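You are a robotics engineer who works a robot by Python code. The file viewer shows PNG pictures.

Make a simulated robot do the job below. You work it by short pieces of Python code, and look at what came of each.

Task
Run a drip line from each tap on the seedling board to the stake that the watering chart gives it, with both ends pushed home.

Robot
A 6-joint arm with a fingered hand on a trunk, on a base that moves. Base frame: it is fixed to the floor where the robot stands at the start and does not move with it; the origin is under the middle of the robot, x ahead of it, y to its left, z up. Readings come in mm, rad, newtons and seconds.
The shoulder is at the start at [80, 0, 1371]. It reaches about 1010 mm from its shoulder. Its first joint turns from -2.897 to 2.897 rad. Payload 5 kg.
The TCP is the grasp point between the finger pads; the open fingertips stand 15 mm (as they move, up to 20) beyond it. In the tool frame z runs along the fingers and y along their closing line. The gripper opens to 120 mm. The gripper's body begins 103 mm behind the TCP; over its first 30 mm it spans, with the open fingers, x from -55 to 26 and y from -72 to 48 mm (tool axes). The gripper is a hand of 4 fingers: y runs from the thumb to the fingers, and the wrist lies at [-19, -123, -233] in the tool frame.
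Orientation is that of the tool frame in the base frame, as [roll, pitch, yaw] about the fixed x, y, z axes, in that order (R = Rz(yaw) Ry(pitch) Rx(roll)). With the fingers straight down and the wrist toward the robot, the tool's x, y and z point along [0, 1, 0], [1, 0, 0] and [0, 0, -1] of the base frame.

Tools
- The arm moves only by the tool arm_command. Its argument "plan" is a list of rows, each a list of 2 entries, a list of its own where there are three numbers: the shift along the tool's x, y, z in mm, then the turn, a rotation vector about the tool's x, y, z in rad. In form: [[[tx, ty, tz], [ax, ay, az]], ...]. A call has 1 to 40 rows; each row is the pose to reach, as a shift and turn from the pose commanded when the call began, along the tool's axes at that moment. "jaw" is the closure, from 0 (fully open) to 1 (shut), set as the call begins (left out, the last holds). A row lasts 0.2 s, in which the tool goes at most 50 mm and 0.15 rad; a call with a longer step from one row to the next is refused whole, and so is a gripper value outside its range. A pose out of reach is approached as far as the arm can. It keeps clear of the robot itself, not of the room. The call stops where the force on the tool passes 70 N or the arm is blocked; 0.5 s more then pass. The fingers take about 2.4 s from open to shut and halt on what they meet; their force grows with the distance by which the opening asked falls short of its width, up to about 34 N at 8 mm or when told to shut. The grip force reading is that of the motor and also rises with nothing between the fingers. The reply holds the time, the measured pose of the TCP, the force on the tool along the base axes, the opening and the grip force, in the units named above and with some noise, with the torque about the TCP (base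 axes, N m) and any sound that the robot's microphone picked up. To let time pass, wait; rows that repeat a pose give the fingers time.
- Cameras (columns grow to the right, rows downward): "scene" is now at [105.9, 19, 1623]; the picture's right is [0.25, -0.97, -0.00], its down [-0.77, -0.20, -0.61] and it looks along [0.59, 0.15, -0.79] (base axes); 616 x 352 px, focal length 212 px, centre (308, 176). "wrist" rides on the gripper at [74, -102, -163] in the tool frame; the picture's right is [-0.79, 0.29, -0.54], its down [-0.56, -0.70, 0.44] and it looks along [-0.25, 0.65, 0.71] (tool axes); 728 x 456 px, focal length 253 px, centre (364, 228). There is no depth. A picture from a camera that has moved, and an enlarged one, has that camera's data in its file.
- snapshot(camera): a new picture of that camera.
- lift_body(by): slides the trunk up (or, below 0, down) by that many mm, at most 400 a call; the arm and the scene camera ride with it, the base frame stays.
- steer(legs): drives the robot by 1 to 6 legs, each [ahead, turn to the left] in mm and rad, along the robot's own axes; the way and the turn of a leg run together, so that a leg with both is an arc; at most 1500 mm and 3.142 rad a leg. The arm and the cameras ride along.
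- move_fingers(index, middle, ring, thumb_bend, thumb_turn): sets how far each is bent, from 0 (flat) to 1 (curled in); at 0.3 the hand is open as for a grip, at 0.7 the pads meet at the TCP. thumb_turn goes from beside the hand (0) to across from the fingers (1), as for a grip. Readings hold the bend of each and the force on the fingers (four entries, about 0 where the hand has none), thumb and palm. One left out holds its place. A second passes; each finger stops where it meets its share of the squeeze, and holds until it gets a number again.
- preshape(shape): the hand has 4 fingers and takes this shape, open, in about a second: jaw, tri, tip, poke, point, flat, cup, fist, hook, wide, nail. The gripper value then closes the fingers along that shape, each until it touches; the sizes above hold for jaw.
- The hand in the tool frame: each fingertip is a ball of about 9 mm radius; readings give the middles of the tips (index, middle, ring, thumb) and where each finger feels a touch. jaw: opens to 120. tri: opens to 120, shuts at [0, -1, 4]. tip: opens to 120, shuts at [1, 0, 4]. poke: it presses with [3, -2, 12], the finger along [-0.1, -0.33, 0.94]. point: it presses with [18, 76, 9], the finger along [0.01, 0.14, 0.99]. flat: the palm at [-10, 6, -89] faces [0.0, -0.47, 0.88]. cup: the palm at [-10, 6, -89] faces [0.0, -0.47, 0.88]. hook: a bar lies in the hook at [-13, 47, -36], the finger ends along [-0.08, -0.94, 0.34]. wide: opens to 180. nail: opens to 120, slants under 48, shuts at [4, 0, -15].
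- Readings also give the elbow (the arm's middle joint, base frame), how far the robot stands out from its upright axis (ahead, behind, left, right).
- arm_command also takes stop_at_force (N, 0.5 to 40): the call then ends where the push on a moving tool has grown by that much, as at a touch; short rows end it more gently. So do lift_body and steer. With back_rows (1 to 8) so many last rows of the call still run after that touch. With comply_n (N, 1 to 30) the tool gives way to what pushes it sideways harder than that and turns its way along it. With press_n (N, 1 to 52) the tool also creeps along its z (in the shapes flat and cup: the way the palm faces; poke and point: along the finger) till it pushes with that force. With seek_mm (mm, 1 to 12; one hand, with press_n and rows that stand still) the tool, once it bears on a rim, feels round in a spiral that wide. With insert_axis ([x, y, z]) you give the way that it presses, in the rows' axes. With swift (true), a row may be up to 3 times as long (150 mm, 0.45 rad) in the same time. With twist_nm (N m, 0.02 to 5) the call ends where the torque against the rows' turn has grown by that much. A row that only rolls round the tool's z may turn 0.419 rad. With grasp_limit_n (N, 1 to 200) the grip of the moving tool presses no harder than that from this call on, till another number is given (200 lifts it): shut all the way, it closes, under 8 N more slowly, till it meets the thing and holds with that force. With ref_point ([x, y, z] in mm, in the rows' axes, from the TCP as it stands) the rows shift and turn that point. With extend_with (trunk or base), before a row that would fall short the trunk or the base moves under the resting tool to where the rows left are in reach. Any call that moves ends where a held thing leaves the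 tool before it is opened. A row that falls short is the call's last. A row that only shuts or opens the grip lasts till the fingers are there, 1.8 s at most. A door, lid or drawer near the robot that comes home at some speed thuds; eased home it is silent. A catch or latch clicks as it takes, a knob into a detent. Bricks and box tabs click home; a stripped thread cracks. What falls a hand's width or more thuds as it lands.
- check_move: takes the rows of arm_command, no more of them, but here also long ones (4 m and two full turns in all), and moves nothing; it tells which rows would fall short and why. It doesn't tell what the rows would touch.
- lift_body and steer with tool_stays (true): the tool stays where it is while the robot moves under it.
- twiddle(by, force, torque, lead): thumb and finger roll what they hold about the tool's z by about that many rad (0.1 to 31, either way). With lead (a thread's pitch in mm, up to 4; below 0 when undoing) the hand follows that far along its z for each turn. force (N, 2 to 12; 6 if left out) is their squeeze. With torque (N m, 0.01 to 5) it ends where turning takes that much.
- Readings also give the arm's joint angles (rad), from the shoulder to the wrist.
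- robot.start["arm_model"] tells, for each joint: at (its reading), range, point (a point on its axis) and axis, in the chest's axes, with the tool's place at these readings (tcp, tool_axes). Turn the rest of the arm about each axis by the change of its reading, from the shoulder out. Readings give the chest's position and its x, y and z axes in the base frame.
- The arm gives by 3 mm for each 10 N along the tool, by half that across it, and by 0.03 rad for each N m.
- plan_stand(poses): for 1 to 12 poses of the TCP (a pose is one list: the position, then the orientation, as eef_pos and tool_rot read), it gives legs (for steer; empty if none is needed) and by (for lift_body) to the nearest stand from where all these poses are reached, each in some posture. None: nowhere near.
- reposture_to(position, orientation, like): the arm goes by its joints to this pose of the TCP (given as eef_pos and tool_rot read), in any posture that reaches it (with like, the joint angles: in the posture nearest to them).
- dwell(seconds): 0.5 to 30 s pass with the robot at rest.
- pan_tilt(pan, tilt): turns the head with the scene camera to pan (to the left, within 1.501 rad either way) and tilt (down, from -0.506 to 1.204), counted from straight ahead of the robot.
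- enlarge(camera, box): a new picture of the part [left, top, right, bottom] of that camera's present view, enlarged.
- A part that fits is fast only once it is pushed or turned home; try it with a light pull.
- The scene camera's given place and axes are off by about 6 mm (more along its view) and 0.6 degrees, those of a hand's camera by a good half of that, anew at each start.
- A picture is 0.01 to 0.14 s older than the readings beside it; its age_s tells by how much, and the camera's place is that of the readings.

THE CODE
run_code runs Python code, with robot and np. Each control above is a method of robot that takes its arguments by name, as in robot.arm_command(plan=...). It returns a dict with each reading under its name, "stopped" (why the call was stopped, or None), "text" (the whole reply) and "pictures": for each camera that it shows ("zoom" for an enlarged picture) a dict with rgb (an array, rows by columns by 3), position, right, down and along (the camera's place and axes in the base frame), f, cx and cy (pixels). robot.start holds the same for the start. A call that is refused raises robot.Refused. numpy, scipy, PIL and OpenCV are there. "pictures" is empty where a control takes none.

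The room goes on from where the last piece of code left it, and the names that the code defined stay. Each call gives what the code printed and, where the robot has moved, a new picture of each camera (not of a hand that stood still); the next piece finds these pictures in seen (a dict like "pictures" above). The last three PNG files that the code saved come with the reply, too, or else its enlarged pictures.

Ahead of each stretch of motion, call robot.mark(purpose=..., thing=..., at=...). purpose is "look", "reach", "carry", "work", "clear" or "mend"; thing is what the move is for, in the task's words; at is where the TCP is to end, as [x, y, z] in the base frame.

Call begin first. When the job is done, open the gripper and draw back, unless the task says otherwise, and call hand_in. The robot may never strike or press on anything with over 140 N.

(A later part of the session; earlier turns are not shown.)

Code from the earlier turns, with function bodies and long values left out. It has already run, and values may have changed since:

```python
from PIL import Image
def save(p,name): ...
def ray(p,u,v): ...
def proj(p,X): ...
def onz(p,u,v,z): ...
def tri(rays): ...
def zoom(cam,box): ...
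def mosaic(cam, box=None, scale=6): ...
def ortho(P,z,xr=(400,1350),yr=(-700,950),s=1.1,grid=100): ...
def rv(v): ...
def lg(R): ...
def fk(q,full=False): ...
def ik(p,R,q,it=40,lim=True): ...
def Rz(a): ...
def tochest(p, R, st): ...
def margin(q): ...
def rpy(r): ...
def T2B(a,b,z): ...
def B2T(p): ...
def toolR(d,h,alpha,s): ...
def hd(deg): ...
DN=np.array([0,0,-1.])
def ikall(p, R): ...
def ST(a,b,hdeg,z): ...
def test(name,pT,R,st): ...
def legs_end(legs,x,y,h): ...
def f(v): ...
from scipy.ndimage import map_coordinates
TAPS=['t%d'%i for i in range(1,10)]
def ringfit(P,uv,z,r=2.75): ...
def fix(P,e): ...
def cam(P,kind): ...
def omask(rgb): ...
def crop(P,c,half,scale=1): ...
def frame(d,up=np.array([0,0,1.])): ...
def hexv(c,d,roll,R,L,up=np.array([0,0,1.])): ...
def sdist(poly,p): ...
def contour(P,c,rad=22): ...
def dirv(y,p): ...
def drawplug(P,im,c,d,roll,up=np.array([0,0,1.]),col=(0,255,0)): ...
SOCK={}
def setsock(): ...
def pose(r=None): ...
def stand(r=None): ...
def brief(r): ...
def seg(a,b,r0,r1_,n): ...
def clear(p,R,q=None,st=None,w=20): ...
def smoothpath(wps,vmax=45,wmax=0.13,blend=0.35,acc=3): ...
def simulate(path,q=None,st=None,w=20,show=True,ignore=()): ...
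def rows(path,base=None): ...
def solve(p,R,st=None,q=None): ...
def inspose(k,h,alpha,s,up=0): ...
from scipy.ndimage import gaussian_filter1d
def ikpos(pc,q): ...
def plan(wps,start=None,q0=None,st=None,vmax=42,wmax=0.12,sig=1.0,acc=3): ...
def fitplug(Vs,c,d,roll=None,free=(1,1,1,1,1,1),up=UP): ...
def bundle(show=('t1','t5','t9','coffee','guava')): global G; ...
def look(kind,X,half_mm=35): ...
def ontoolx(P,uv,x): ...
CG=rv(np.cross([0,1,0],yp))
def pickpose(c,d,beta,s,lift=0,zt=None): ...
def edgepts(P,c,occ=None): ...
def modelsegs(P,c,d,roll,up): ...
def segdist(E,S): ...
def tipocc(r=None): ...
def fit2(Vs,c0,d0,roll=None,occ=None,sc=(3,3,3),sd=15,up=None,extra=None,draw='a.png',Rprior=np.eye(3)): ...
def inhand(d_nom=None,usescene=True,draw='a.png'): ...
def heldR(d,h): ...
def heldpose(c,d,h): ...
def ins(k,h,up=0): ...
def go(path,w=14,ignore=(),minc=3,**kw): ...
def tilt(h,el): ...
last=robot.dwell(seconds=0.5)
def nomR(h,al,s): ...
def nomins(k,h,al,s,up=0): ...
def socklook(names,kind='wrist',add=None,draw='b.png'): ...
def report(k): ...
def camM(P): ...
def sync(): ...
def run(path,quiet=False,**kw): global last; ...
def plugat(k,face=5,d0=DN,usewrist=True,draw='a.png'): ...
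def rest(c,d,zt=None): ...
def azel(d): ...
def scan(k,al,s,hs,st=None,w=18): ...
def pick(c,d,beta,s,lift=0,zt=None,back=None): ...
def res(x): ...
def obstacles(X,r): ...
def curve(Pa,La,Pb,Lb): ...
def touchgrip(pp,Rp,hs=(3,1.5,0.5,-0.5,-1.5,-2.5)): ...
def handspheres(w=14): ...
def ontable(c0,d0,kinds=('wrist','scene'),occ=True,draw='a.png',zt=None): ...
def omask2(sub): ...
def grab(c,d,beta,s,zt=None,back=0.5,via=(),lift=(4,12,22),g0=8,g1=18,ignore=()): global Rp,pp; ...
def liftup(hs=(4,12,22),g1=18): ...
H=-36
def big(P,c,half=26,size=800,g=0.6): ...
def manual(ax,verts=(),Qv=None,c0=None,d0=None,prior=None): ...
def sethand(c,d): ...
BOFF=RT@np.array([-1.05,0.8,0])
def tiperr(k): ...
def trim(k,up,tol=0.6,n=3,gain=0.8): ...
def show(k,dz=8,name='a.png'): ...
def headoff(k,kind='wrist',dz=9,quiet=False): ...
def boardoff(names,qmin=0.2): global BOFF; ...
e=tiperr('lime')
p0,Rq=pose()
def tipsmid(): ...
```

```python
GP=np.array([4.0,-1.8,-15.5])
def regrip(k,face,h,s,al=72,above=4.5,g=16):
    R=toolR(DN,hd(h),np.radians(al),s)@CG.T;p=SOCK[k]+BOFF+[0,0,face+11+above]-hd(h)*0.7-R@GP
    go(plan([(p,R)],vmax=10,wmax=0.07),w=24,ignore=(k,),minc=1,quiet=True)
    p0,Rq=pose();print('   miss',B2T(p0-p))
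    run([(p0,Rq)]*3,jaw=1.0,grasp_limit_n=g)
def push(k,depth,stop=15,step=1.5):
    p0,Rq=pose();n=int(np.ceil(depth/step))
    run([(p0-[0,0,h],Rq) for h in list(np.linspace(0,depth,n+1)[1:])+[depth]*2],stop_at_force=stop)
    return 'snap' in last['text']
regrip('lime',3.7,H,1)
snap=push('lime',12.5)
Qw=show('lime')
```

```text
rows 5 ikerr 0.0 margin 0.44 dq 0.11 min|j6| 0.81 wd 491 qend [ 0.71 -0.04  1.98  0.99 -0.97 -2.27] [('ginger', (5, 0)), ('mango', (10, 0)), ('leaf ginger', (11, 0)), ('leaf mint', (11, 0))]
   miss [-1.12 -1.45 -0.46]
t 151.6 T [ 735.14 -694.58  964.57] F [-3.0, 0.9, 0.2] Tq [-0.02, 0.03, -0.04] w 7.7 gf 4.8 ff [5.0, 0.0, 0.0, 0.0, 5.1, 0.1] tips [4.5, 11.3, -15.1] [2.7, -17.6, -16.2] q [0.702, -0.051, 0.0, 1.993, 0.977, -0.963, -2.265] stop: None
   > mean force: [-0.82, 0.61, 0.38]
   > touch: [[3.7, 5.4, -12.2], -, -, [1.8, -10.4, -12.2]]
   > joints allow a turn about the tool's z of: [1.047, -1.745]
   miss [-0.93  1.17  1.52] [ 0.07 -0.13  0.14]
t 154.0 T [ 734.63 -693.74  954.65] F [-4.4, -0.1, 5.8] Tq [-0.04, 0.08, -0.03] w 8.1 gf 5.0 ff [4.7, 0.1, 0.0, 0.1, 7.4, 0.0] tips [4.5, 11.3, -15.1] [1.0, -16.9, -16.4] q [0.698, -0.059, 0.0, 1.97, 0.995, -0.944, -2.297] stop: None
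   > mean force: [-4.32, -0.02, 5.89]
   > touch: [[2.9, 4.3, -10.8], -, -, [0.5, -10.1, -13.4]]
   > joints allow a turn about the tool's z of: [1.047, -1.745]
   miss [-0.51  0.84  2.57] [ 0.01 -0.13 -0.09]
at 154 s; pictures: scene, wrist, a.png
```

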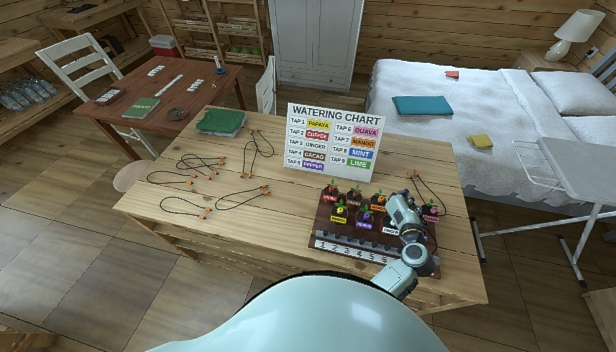

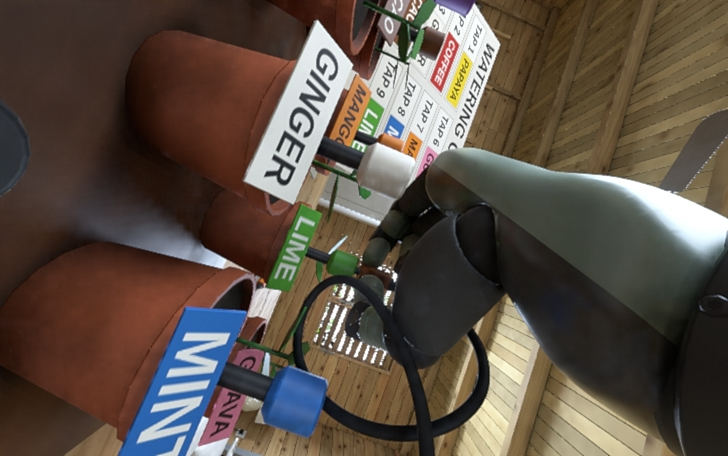

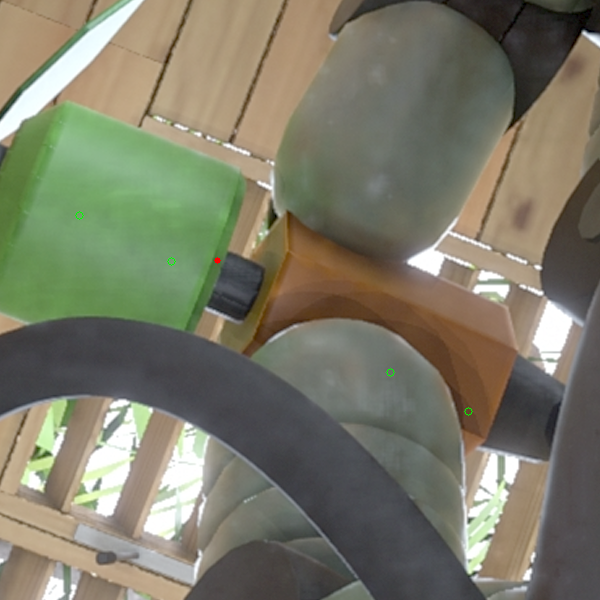

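```python
p0,Rq=pose()
run([(p0+[0,0,4],Rq)],jaw=0.81,quiet=True)
boardoff(['lime','ginger','mint'])
GP=np.array([4.0,-0.8,-15.6])
R=toolR(DN,hd(H),np.radians(72),1)@CG.T;p=SOCK['lime']+BOFF+[0,0,4+22+10]+hd(H)*0.5-R@GP
go(plan([(p,R)],vmax=12,wmax=0.07),w=24,ignore=('lime',),minc=1,quiet=True)
p0,Rq=pose();run([(p0,Rq)],jaw=0.925)
boardoff(['lime','ginger','mint']);print('tips-socket',B2T(tipsmid()-SOCK['lime']-BOFF))
Qw=show('lime',18)
```

```text
head lime offset -1.65 radius 9.90 q 0.10 dir 86.8
  head ginger offset -0.50 radius 9.65 q 0.69 dir 110.0
  head mint offset -1.20 radius 9.60 q 1.26 dir 60.1
  board offset [-0.86 -0.85  0.  ] resid [-0.01  0.03]
rows 5 ikerr 0.0 margin 0.55 dq 0.02 min|j6| 0.96 wd 480 qend [ 0.71 -0.03  2.01  0.96 -1.   -2.23] [('leaf mint', (13, 0)), ('leaf lime', (14, 0)), ('mango', (18, 0)), ('ginger', (20, 0))]
t 157.4 T [ 737.23 -697.77  980.21] F [-0.8, -0.6, 0.0] Tq [-0.01, 0.01, 0.02] w 9.7 gf 0.0 ff [0.0, 0.0, 0.0, 0.0, 0.1, 0.1] tips [5.2, 13.0, -15.4] [2.9, -16.0, -17.2] q [0.709, -0.028, 0.0, 2.018, 0.963, -1.005, -2.22] stop: None
   > mean force: [0.1, -0.19, -0.13]
   > joints allow a turn about the tool's z of: [1.047, -1.571]
   miss [-0.05 -0.11 -0.1 ] [-0.   -0.03 -0.01]
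  head lime offset -1.00 radius 9.45 q 0.44 dir 88.1
  head ginger offset -0.65 radius 9.60 q 0.53 dir 112.5
  head mint offset -1.20 radius 9.55 q 1.17 dir 61.8
  board offset [-0.65 -0.98  0.  ] resid [ 0.   -0.    0.03]
tips-socket [-0.47 -0.77 36.15]
at 158 s; pictures: scene, wrist, a.png
```

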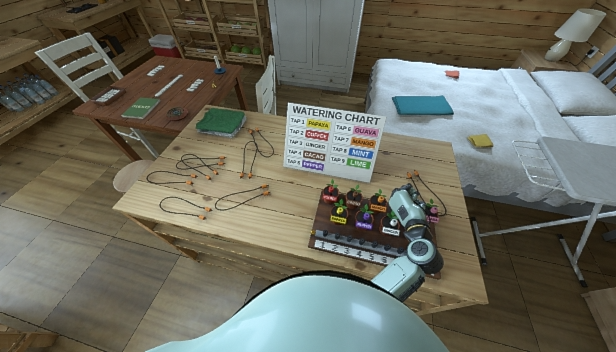

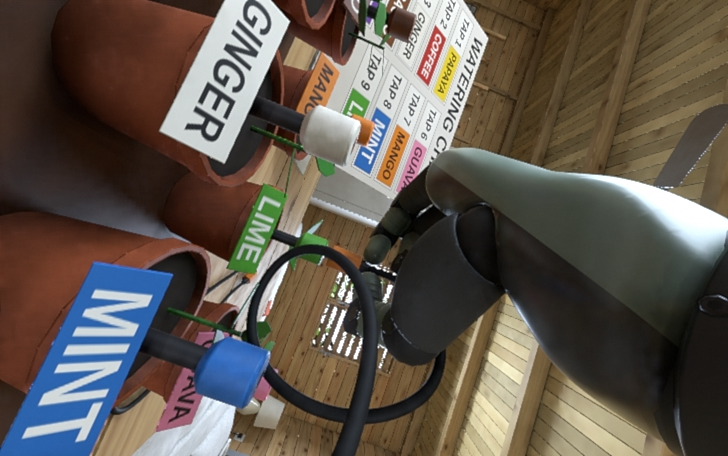

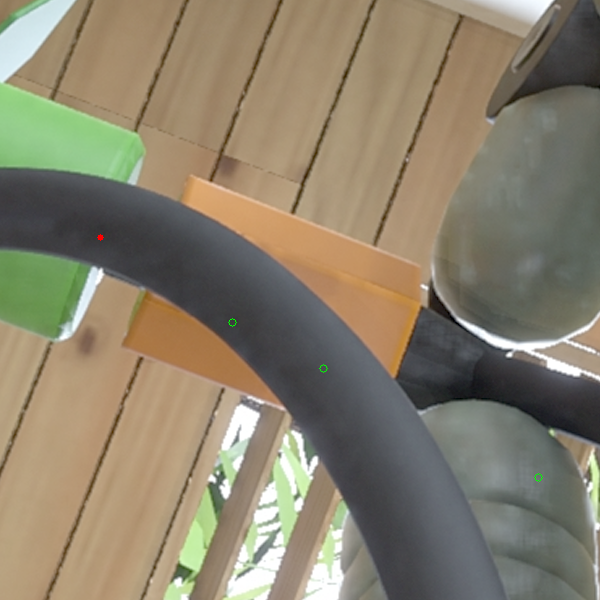

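```python
p0,Rq=pose();run([(p0+hd(H)*0.7,Rq)]*2,jaw=1.0,grasp_limit_n=8)
snap=push('lime',15,stop=17)
Qw=show('lime',14)
```

```text
t 159.1 T [ 737.3  -697.59  980.41] F [0.7, 0.0, 0.6] Tq [0.0, 0.05, 0.02] w 3.3 gf 7.8 ff [4.3, 0.0, 0.0, 0.0, 2.4, 0.1] tips [5.9, 9.9, -15.6] [3.7, -11.3, -16.4] q [0.707, -0.028, 0.0, 2.018, 0.963, -1.005, -2.22] stop: None
   > touch: [[5.8, 3.0, -14.3], -, -, [6.3, -4.4, -15.0]]
   > joints allow a turn about the tool's z of: [1.047, -1.571]
   miss [-0.5   0.59  0.2 ] [ 0.01  0.   -0.  ]
t 161.8 T [ 737.23 -697.54  976.73] F [-0.6, 0.5, 4.6] Tq [0.02, 0.04, 0.03] w 3.7 gf 8.2 ff [6.5, 0.0, 0.0, 0.0, 3.8, 0.1] tips [5.9, 9.9, -15.6] [1.1, -10.6, -18.0] q [0.709, -0.03, 0.0, 2.002, 0.977, -0.988, -2.241] stop: stopped in row 11: the force on the tool changed by as much as was asked; the commanded pose now lies on the row's line, as far along as the tool got
   > touch: [[8.3, 4.9, -14.0], -, -, [3.9, -4.6, -14.3]]
   > joints allow a turn about the tool's z of: [1.047, -1.571]
   > stopped in row 11: the force on the tool changed by as much as was asked; the commanded pose now lies on the row's line, as far along as the tool got
   miss [-0.07  0.05 11.32] [ 0.03 -0.44  0.01]
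at 162 s; pictures: scene, wrist, a.png
```

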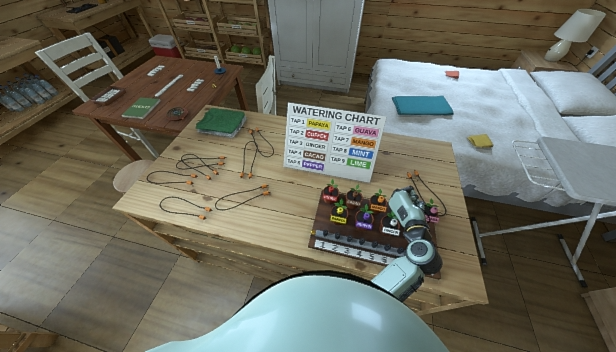

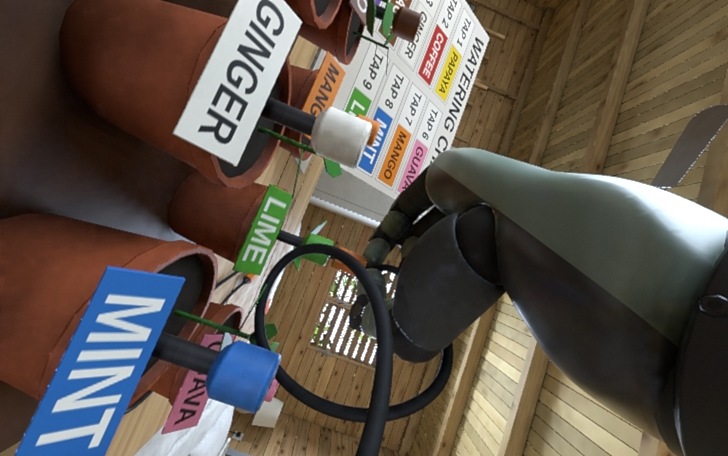

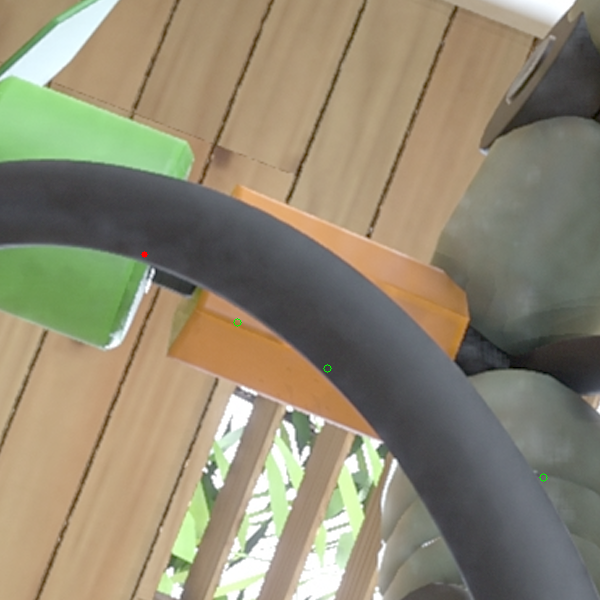

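```python
snap=push('lime',20,stop=26)
Qw=show('lime',12)
```

```text
t 165.2 T [ 737.87 -696.68  968.12] F [-2.5, 3.8, 24.7] Tq [0.03, 0.25, -0.01] w 4.5 gf 5.0 ff [8.4, 0.0, 0.0, 0.0, 22.5, 0.0] tips [5.8, 10.9, -14.5] [-6.5, -12.0, -17.9] q [0.705, -0.038, 0.0, 1.97, 1.004, -0.96, -2.286] stop: None
   > mean force: [-2.29, 3.25, 25.27]
   > touch: [[3.5, 5.0, -12.3], -, -, [-0.3, -7.1, -10.1]]
   > joints allow a turn about the tool's z of: [1.047, -1.745]
   miss [ 0.64  0.86 11.39] [-0.04 -0.74 -0.23]
at 165 s; pictures: scene, wrist, a.png
```

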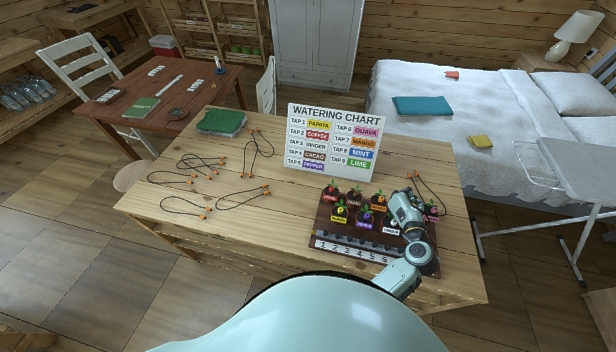

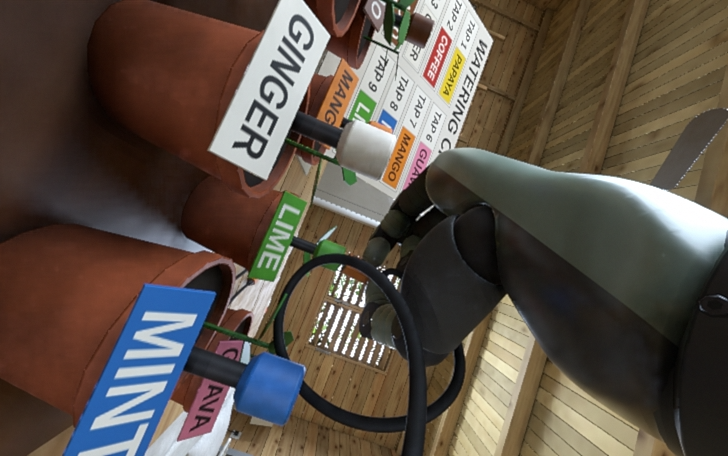

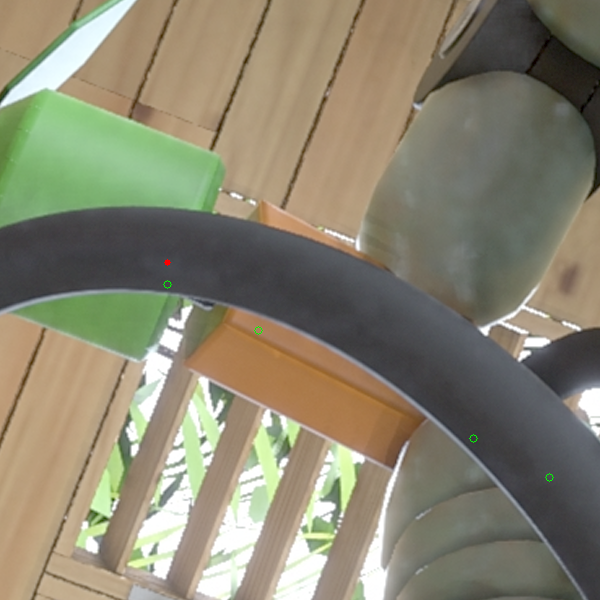

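```python
p0,Rq=pose()
run([(p0+[0,0,h],Rq) for h in (5,10,14)],quiet=True)
p0,Rq=pose();run([(p0-hd(H)*14+[0,0,2],Rq)],jaw=0.78)
boardoff(['lime','ginger','mint'])
X=SOCK['lime']+[0,0,12];Zw=look('wrist',X,32);Qw=big(Zw,X,26,700,0.7);Zs=look('scene',X,40);Qs=big(Zs,X,26,700,0.7)
Image.fromarray(np.hstack([Qw['show'],Qs['show']])).save('a.png')
```

```text
t 166.8 T [ 729.35 -689.34  969.95] F [-0.4, 1.2, -0.7] Tq [0.02, -0.04, -0.01] w 24.5 gf 0.2 ff [0.0, 0.0, 0.0, 0.0, 0.1, 0.0] tips [3.9, 21.9, -15.6] [2.0, -22.0, -16.0] q [0.71, -0.066, 0.0, 2.023, 0.988, -0.983, -2.258] stop: None
   > joints allow a turn about the tool's z of: [1.047, -1.745]
   miss [ 2.17 -0.76 -2.28] [0.05 0.01 0.03]
  head lime offset -0.00 radius 9.80 q 0.11 dir 85.7
  head ginger offset 0.10 radius 9.50 q 1.12 dir 107.1
  head mint offset 0.60 radius 9.60 q 1.18 dir 60.0
  board offset [0.62 0.31 0.  ] resid [ 0.01 -0.02]
at 167 s; pictures: scene, wrist, a.png
```

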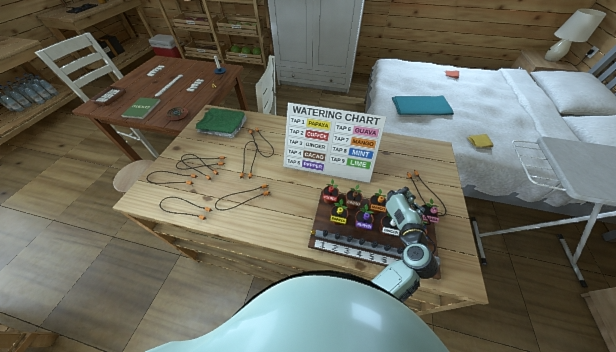

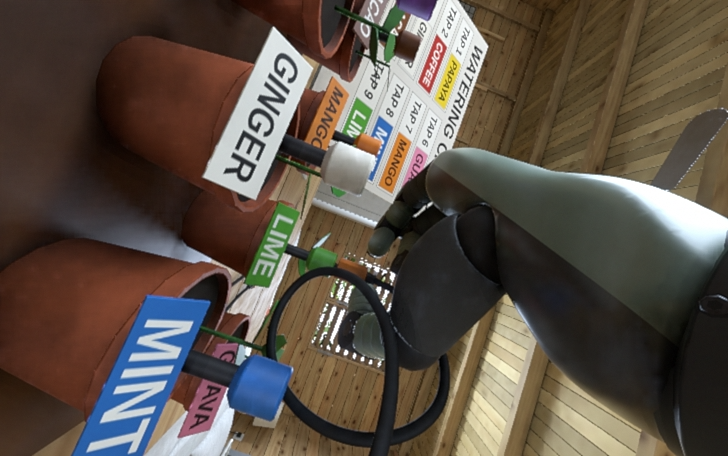

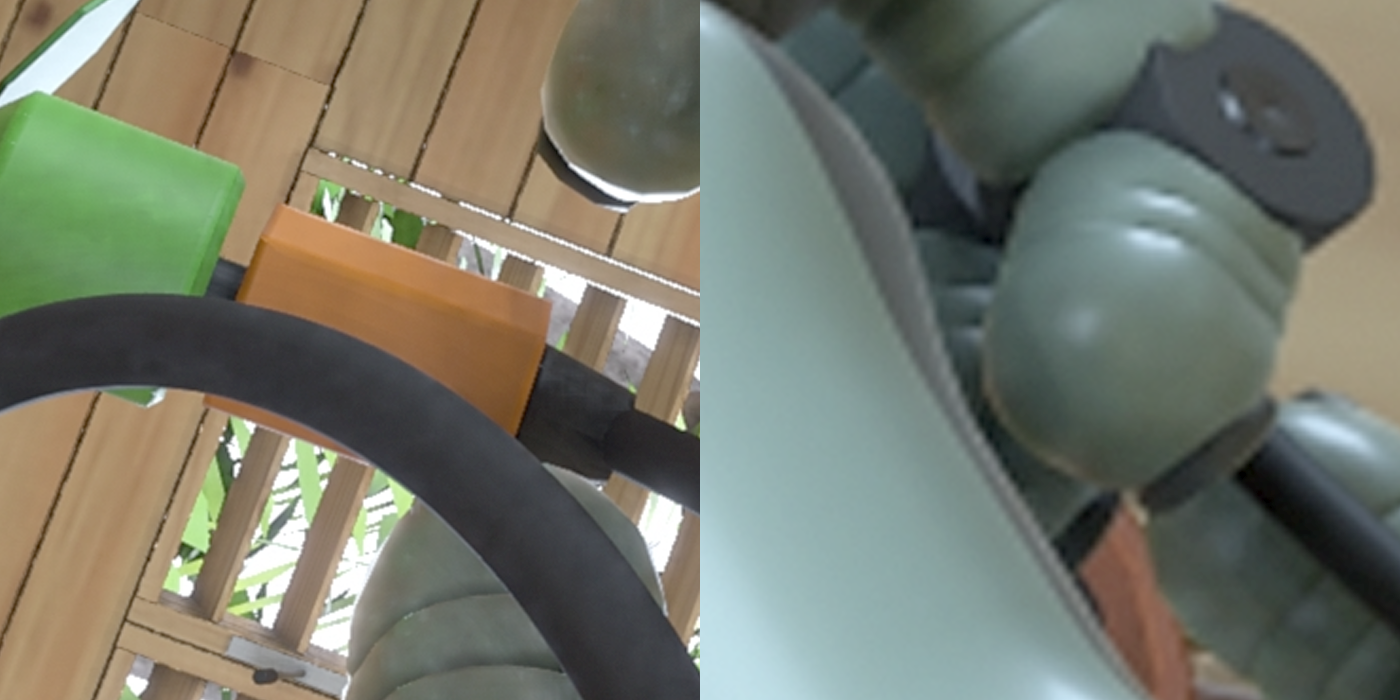

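```python
GP=np.array([4.0,-1.8,-15.5])
def touches():
    import re
    l=[x for x in last['text'].split('\n') if x.startswith('touch')]
    if not l: return None
    v=re.findall(r'\[(-?[\d.]+), (-?[\d.]+), (-?[\d.]+)\]',l[0]);T=np.array(v,float);ti=np.array(last['fingertips'])
    if len(T)==2: print('   touch offsets',T[0]-ti[0],T[1]-ti[3]);return T[0]-ti[0],T[1]-ti[3]
def regrip(k,face,h,s,al=72,above=4.5,g=18,ahead=2.5):
    R=toolR(DN,hd(h),np.radians(al),s)@CG.T;p=SOCK[k]+BOFF+[0,0,face+11+above]+hd(h)*ahead-R@GP
    p0,Rq=pose();mid=p.copy();mid[2]=p0[2]
    go(plan([(p,R)],vmax=10,wmax=0.07),w=24,ignore=(k,),minc=1,quiet=True)
    p0,Rq=pose();print('   miss',B2T(p0-p))
    run([(p0,Rq)]*4,jaw=1.0,grasp_limit_n=g);touches()
regrip('lime',3.3,H,1)
Qw=show('lime',12)
```

```text
rows 4 ikerr 0.0 margin 0.56 dq 0.01 min|j6| 0.97 wd 480 qend [ 0.71 -0.03  1.97  0.99 -0.97 -2.27] [('leaf lime', (17, 3)), ('leaf mint', (18, 3)), ('mango', (22, 3)), ('ginger', (25, 3))]
   miss [-0.68 -0.21  1.1 ]
t 170.7 T [ 741.   -697.98  962.77] F [3.4, 0.8, 0.0] Tq [0.02, 0.01, -0.02] w 3.1 gf 18.3 ff [16.2, 0.0, 0.0, 0.1, 14.6, 0.0] tips [5.0, 8.4, -13.8] [1.6, -16.2, -16.8] q [0.702, -0.033, 0.0, 1.972, 0.984, -0.969, -2.267] stop: None
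   > mean force: [1.6, 0.63, 0.24]
   > touch: [[5.9, 2.4, -16.5], -, -, [3.8, -10.8, -19.9]]
   > joints allow a turn about the tool's z of: [1.047, -1.745]
   miss [ 1.17 -1.2  -1.44] [ 0.1  -0.05 -0.05]
   touch offsets [ 0.9 -6.  -2.7] [ 2.2  5.4 -3.1]
at 171 s; pictures: scene, wrist, a.png
```

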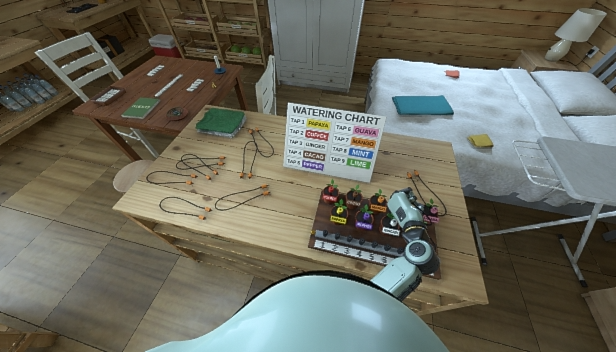

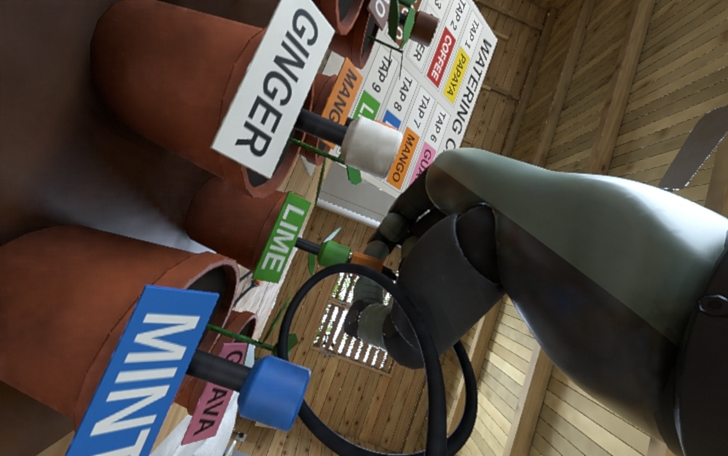

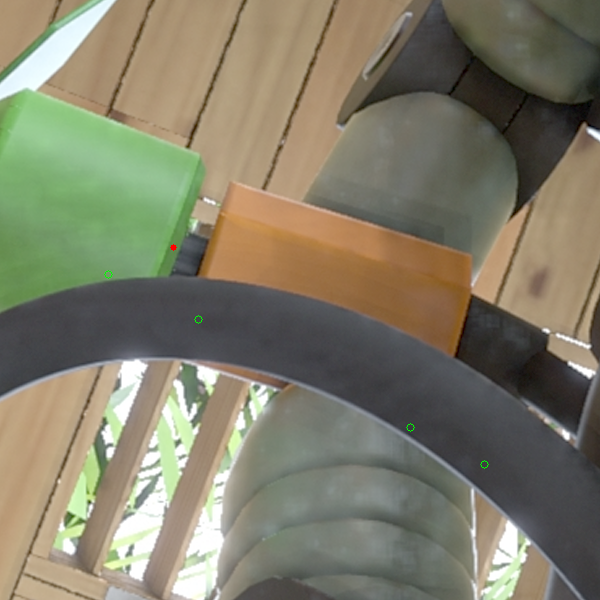

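```python
p0,Rq=pose();run([(p0,Rq)],jaw=0.835,quiet=True)
p0,Rq=pose();run([(p0-hd(H)*1.9+[0,0,0.5],Rq)]*2,quiet=True)
boardoff(['lime','ginger','mint']);e=tipsmid()-SOCK['lime']-BOFF;print('tips-socket',B2T(e),'ahead',e@hd(H),'left',e@hd(H+90))
p0,Rq=pose();run([(p0,Rq)]*4,jaw=1.0,grasp_limit_n=18);touches();e=tipsmid()-SOCK['lime']-BOFF;print('ahead',e@hd(H),'left',e@hd(H+90))
```

```text
head lime offset -0.35 radius 9.65 q 0.11 dir 87.5
  head ginger offset 0.30 radius 9.60 q 0.75 dir 111.3
  head mint offset -0.85 radius 9.65 q 1.11 dir 60.9
  board offset [-1.29 -0.21  0.  ] resid [-0.03  0.04]
tips-socket [ 0.58  1.51 19.07] ahead -0.41854958523648517 left 1.5620065037905018
t 174.3 T [ 737.28 -695.81  962.62] F [1.8, -0.5, 0.3] Tq [-0.02, 0.0, 0.03] w 8.4 gf 18.0 ff [15.3, 0.0, 0.1, 0.1, 15.5, 0.0] tips [4.7, 12.0, -14.7] [3.7, -17.3, -16.4] q [0.703, -0.04, 0.0, 1.979, 0.986, -0.972, -2.269] stop: None
   > mean force: [0.87, -0.49, 0.11]
   > touch: [[5.2, 5.6, -16.5], -, -, [4.2, -10.4, -18.7]]
   > joints allow a turn about the tool's z of: [1.047, -1.745]
   miss [ 0.53 -0.38  0.12] [-0.01 -0.16  0.01]
   touch offsets [ 0.5 -6.4 -1.8] [ 0.5  6.9 -2.3]
ahead 0.6093743997531065 left -0.6408150518128604
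at 174 s; pictures: scene, wrist, 604_zoom.png, 606_zoom.png, 608_zoom.png
```

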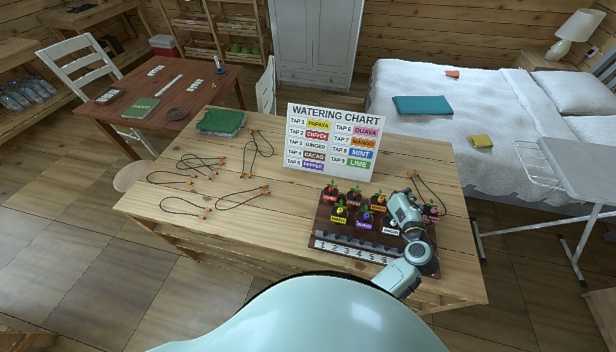

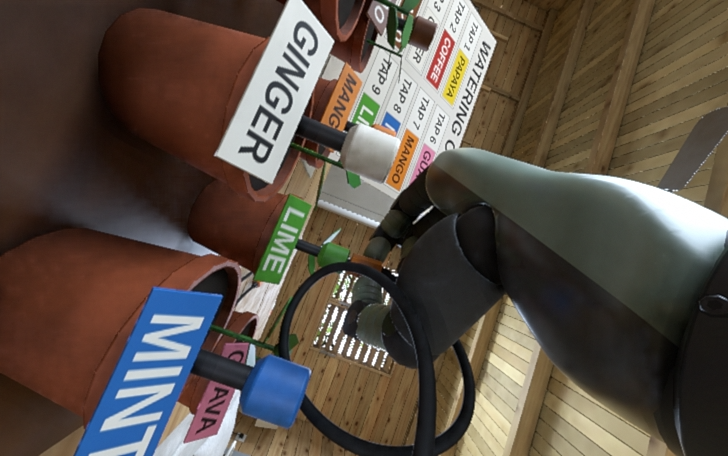

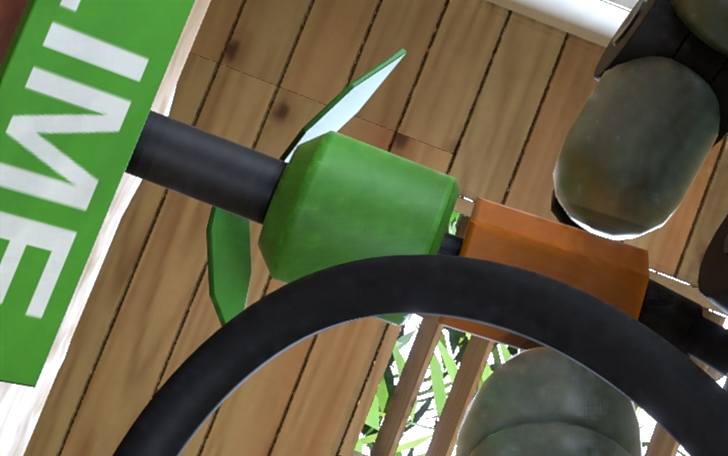

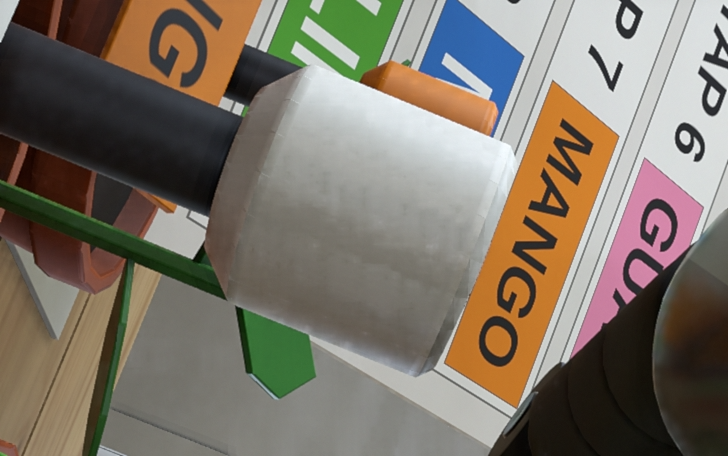

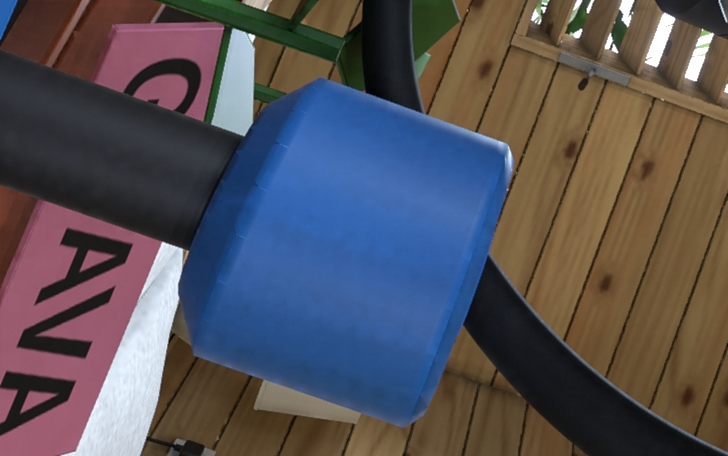

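```python
snap=push('lime',13,stop=21,step=2);touches()
Qw=show('lime',10)
```

```text
t 176.3 T [ 738.66 -696.55  956.39] F [4.8, 0.0, 12.4] Tq [0.12, 0.24, -0.03] w 7.8 gf 18.1 ff [16.2, 0.0, 0.0, 0.0, 14.4, 0.1] tips [8.3, 11.4, -14.9] [0.1, -15.9, -17.2] q [0.703, -0.042, 0.0, 1.962, 0.998, -0.956, -2.288] stop: None
   > mean force: [4.0, 1.56, 13.74]
   > touch: [[8.7, 5.4, -16.3], -, -, [2.3, -9.3, -20.5]]
   > joints allow a turn about the tool's z of: [1.047, -1.745]
   miss [ 1.38 -0.75  6.77] [ 0.29 -0.14 -0.23]
   touch offsets [ 0.4 -6.  -1.4] [ 2.2  6.6 -3.3]
at 176 s; pictures: scene, wrist, a.png
```

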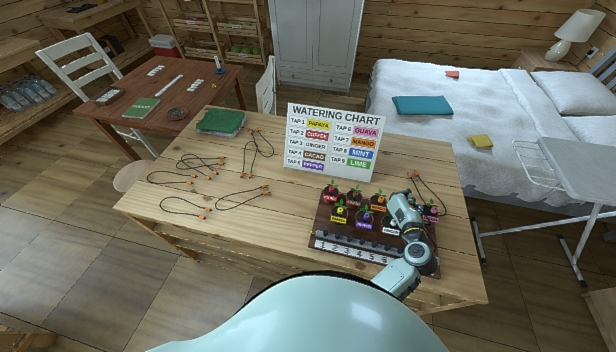

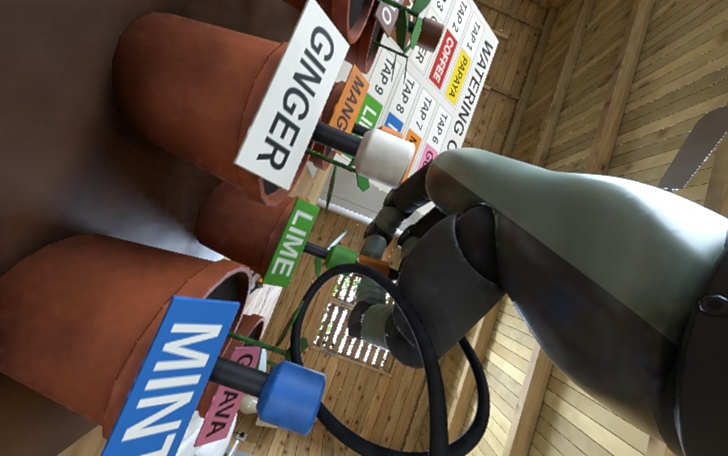

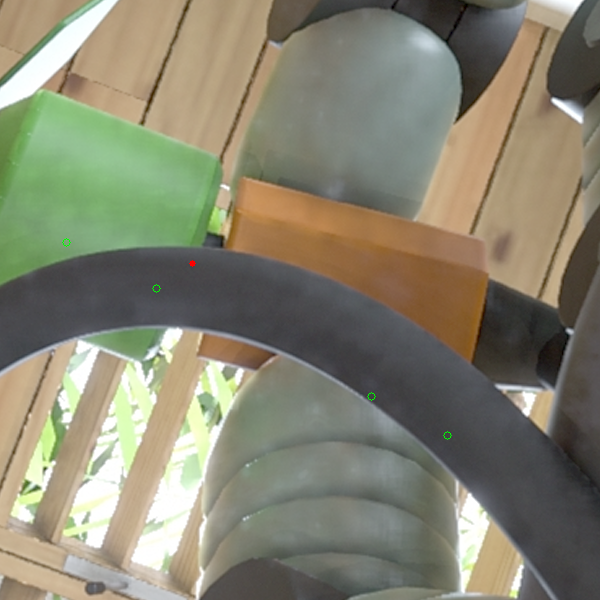

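```python
p0,Rq=pose();ix=p0+Rq@np.array(last['fingertips'][0]);th=p0+Rq@np.array(last['fingertips'][3]);print('thumb above index',(th-ix)[2])
def rolled(p0,Rq,pt,ax,ang,dz=0): Q=rv(ax*ang);return pt+Q@(p0-pt)+[0,0,-dz],Q@Rq
ax=hd(H);sg=1 if (np.cross(ax,th-ix))[2]<0 else -1
path=[rolled(p0,Rq,ix,ax,sg*np.radians(14)*t,2.0*t) for t in (0.15,0.3,0.45,0.6,0.75,0.9,1,1,1)]
simulate(path,w=14,ignore=('lime',))
run(path,stop_at_force=14);touches();print('snap' in last['text'])
Qw=show('lime',10)
```

```text
thumb above index 7.25532867773336
rows 9 ikerr 0.0 margin 0.62 dq 0.05 min|j6| 0.90 wd 515 qend [ 0.76 -0.05  1.85  1.31 -0.9  -2.38] [('leaf mint', (-5, 6)), ('leaf lime', (8, 6)), ('mint', (9, 6)), ('ginger', (10, 8))]
t 178.3 T [ 739.43 -699.    952.57] F [7.8, -1.8, 14.2] Tq [0.04, 0.28, -0.06] w 6.0 gf 17.6 ff [14.0, 0.0, 0.0, 0.1, 14.7, 0.0] tips [8.3, 11.4, -14.9] [-1.3, -15.3, -18.4] q [0.747, -0.052, 0.0, 1.857, 1.285, -0.888, -2.368] stop: None
   > mean force: [7.47, -1.42, 15.03]
   > touch: [[7.9, 6.2, -18.2], -, -, [2.2, -6.7, -19.8]]
   > joints allow a turn about the tool's z of: [1.047, -1.745]
   miss [ 0.97 -2.17  0.97] [-0.28  0.2  -0.49]
   touch offsets [-0.4 -5.2 -3.3] [ 3.5  8.6 -1.4]
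False
at 179 s; pictures: scene, wrist, a.png
```

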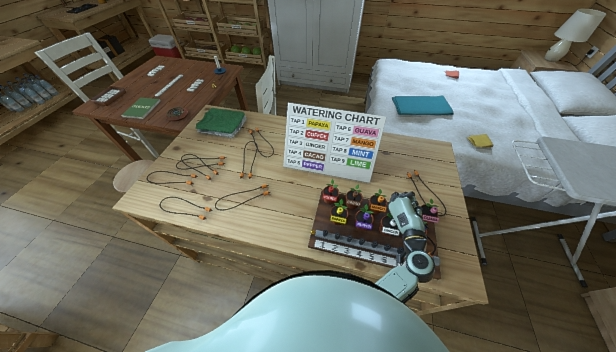

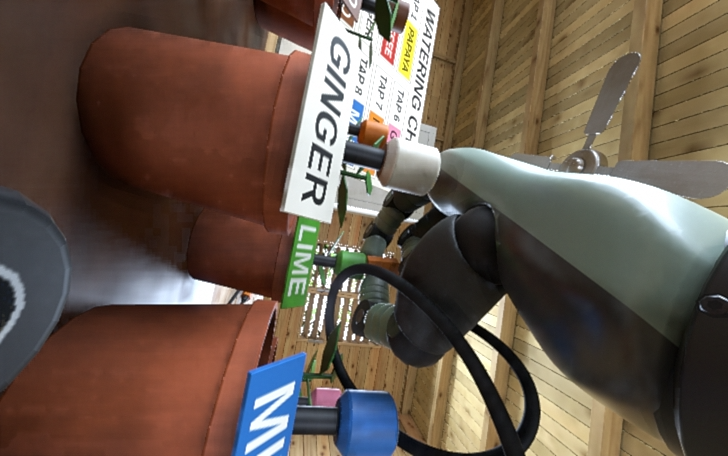

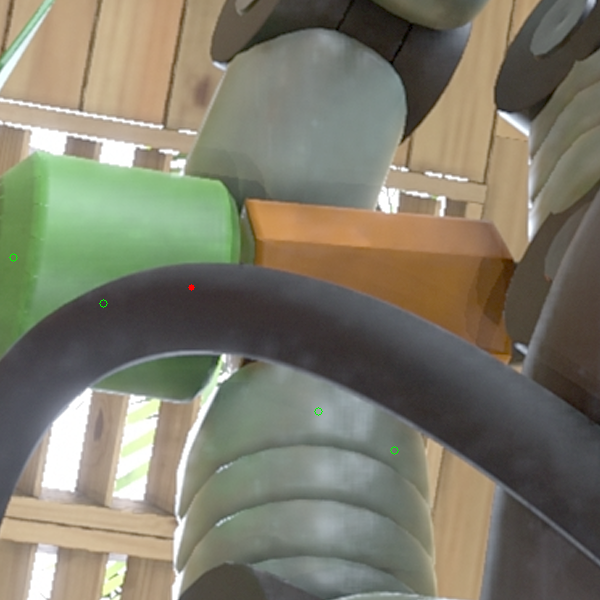

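```python
p0,Rq=pose()
run([(p0+[0,0,5],Rq)],jaw=0.80,quiet=True)
GP=np.array([4.3,-0.7,-16.0])
def shoulderpose(k,face,h,s,al=42,gap=3):
    R=toolR(DN,hd(h),np.radians(al),s)@CG.T;return SOCK[k]+BOFF+[0,0,face+22+11+gap]-hd(h)*0.5-R@GP,R
BOFF=np.zeros(3)
p,R=shoulderpose('lime',2,H,1)
p0,Rq=pose()
go(plan([(p0+[0,0,14],Rq@rv(0.15*lg(Rq.T@R))),(p,R)],vmax=14,wmax=0.11,sig=0.5),w=24,ignore=('lime','leaf mint'),minc=1)
X=SOCK['lime']+[0,0,22];Zw=look('wrist',X,32);Qw=big(Zw,X,28,700,0.7);Zs=look('scene',X,40);Qs=big(Zs,X,28,700,0.7)
Image.fromarray(np.hstack([Qw['show'],Qs['show']])).save('a.png')
boardoff(['lime','ginger','mint']);e=tipsmid()-SOCK['lime']-BOFF;print('tips-socket',B2T(e),'ahead',e@hd(H),'left',e@hd(H+90))
```

```text
rows 8 ikerr 0.0 margin 0.49 dq 0.15 min|j6| 0.93 wd 506 qend [ 0.7   0.22  1.99  0.73 -1.52 -1.65] [('mint', (10, 0)), ('leaf lime', (12, 0)), ('ginger', (16, 0)), ('t7', (22, 0))]
t 182.6 T [ 735.3  -697.14  974.64] F [-1.2, -0.3, 0.7] Tq [0.01, 0.0, 0.0] w 24.1 gf 0.1 ff [0.0, 0.0, 0.0, 0.0, 0.0, 0.1] tips [3.4, 21.3, -14.2] [3.2, -21.3, -17.2] q [0.689, 0.222, 0.0, 1.997, 0.723, -1.518, -1.642] stop: None
   > joints allow a turn about the tool's z of: [3.665, -0.873]
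   miss [ 0.13 -2.34  0.39] [-0.02 -0.08 -0.17]
  head lime offset -1.70 radius 9.40 q 0.28 dir 89.6
  head ginger offset -1.25 radius 9.70 q 1.50 dir 116.5
  head mint offset -1.95 radius 9.55 q 0.88 dir 62.2
  board offset [-0.75 -1.74  0.  ] resid [-0.04  0.03  0.06]
tips-socket [ 1.65 -0.28 38.84] ahead 1.498753201513157 left 0.7461146722387516
at 183 s; pictures: scene, wrist, a.png
```

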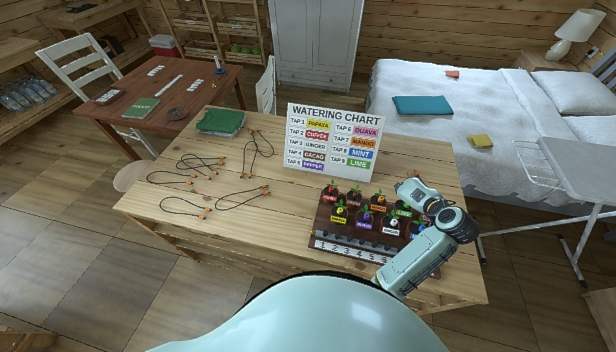

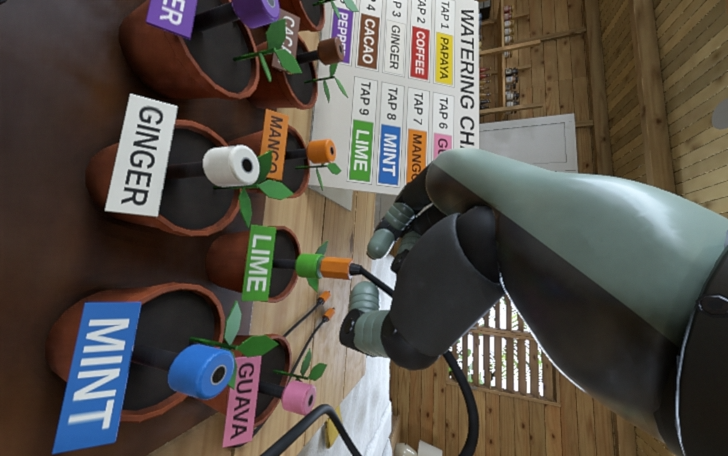

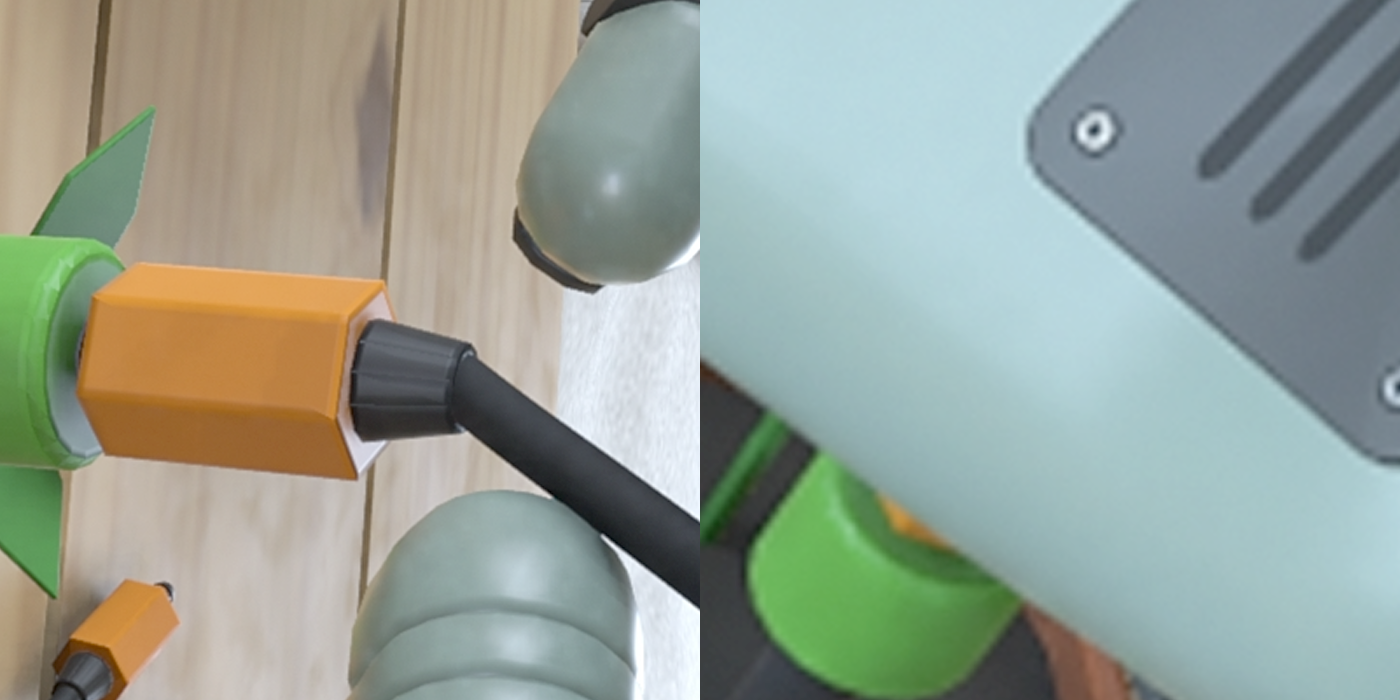

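```python
p0,Rq=pose();run([(p0-hd(H)*1.3-[0,0,3.0],Rq)]*2,jaw=1.0,grasp_limit_n=8);touches()
snap=push('lime',16,stop=24,step=2);touches()
X=SOCK['lime']+[0,0,18];Zw=look('wrist',X,32);Qw=big(Zw,X,28,600,0.7);Image.fromarray(Qw['show']).save('a.png')
```

```text
t 183.6 T [ 733.08 -693.75  972.36] F [-1.0, -0.7, 0.2] Tq [0.01, 0.0, 0.01] w 9.8 gf 0.1 ff [0.0, 0.0, 0.0, 0.1, 0.1, 0.0] tips [5.7, 11.4, -13.8] [2.7, -16.1, -16.7] q [0.689, 0.215, 0.0, 1.997, 0.723, -1.511, -1.646] stop: None
   > joints allow a turn about the tool's z of: [3.665, -0.873]
   miss [-1.17  2.63  0.73] [ 0.12  0.09 -0.02]
t 186.8 T [ 733.95 -694.37  968.22] F [0.9, -1.5, 22.8] Tq [0.11, 0.22, -0.01] w 3.8 gf 8.4 ff [18.8, 0.1, 0.0, 0.0, 8.9, 0.1] tips [5.4, 10.4, -15.2] [2.0, -12.2, -17.0] q [0.689, 0.206, 0.0, 1.986, 0.726, -1.492, -1.658] stop: None
   > mean force: [1.01, -1.65, 22.73]
   > touch: [[8.9, 3.1, -8.6], -, -, [9.8, -6.2, -9.1]]
   > joints allow a turn about the tool's z of: [1.222, -0.873]
   > heard: snap
   miss [ 0.87 -0.63 11.86] [ 0.1  -0.42 -0.24]
   touch offsets [ 3.5 -7.3  6.6] [7.8 6.  7.9]
at 187 s; pictures: scene, wrist, a.png
```

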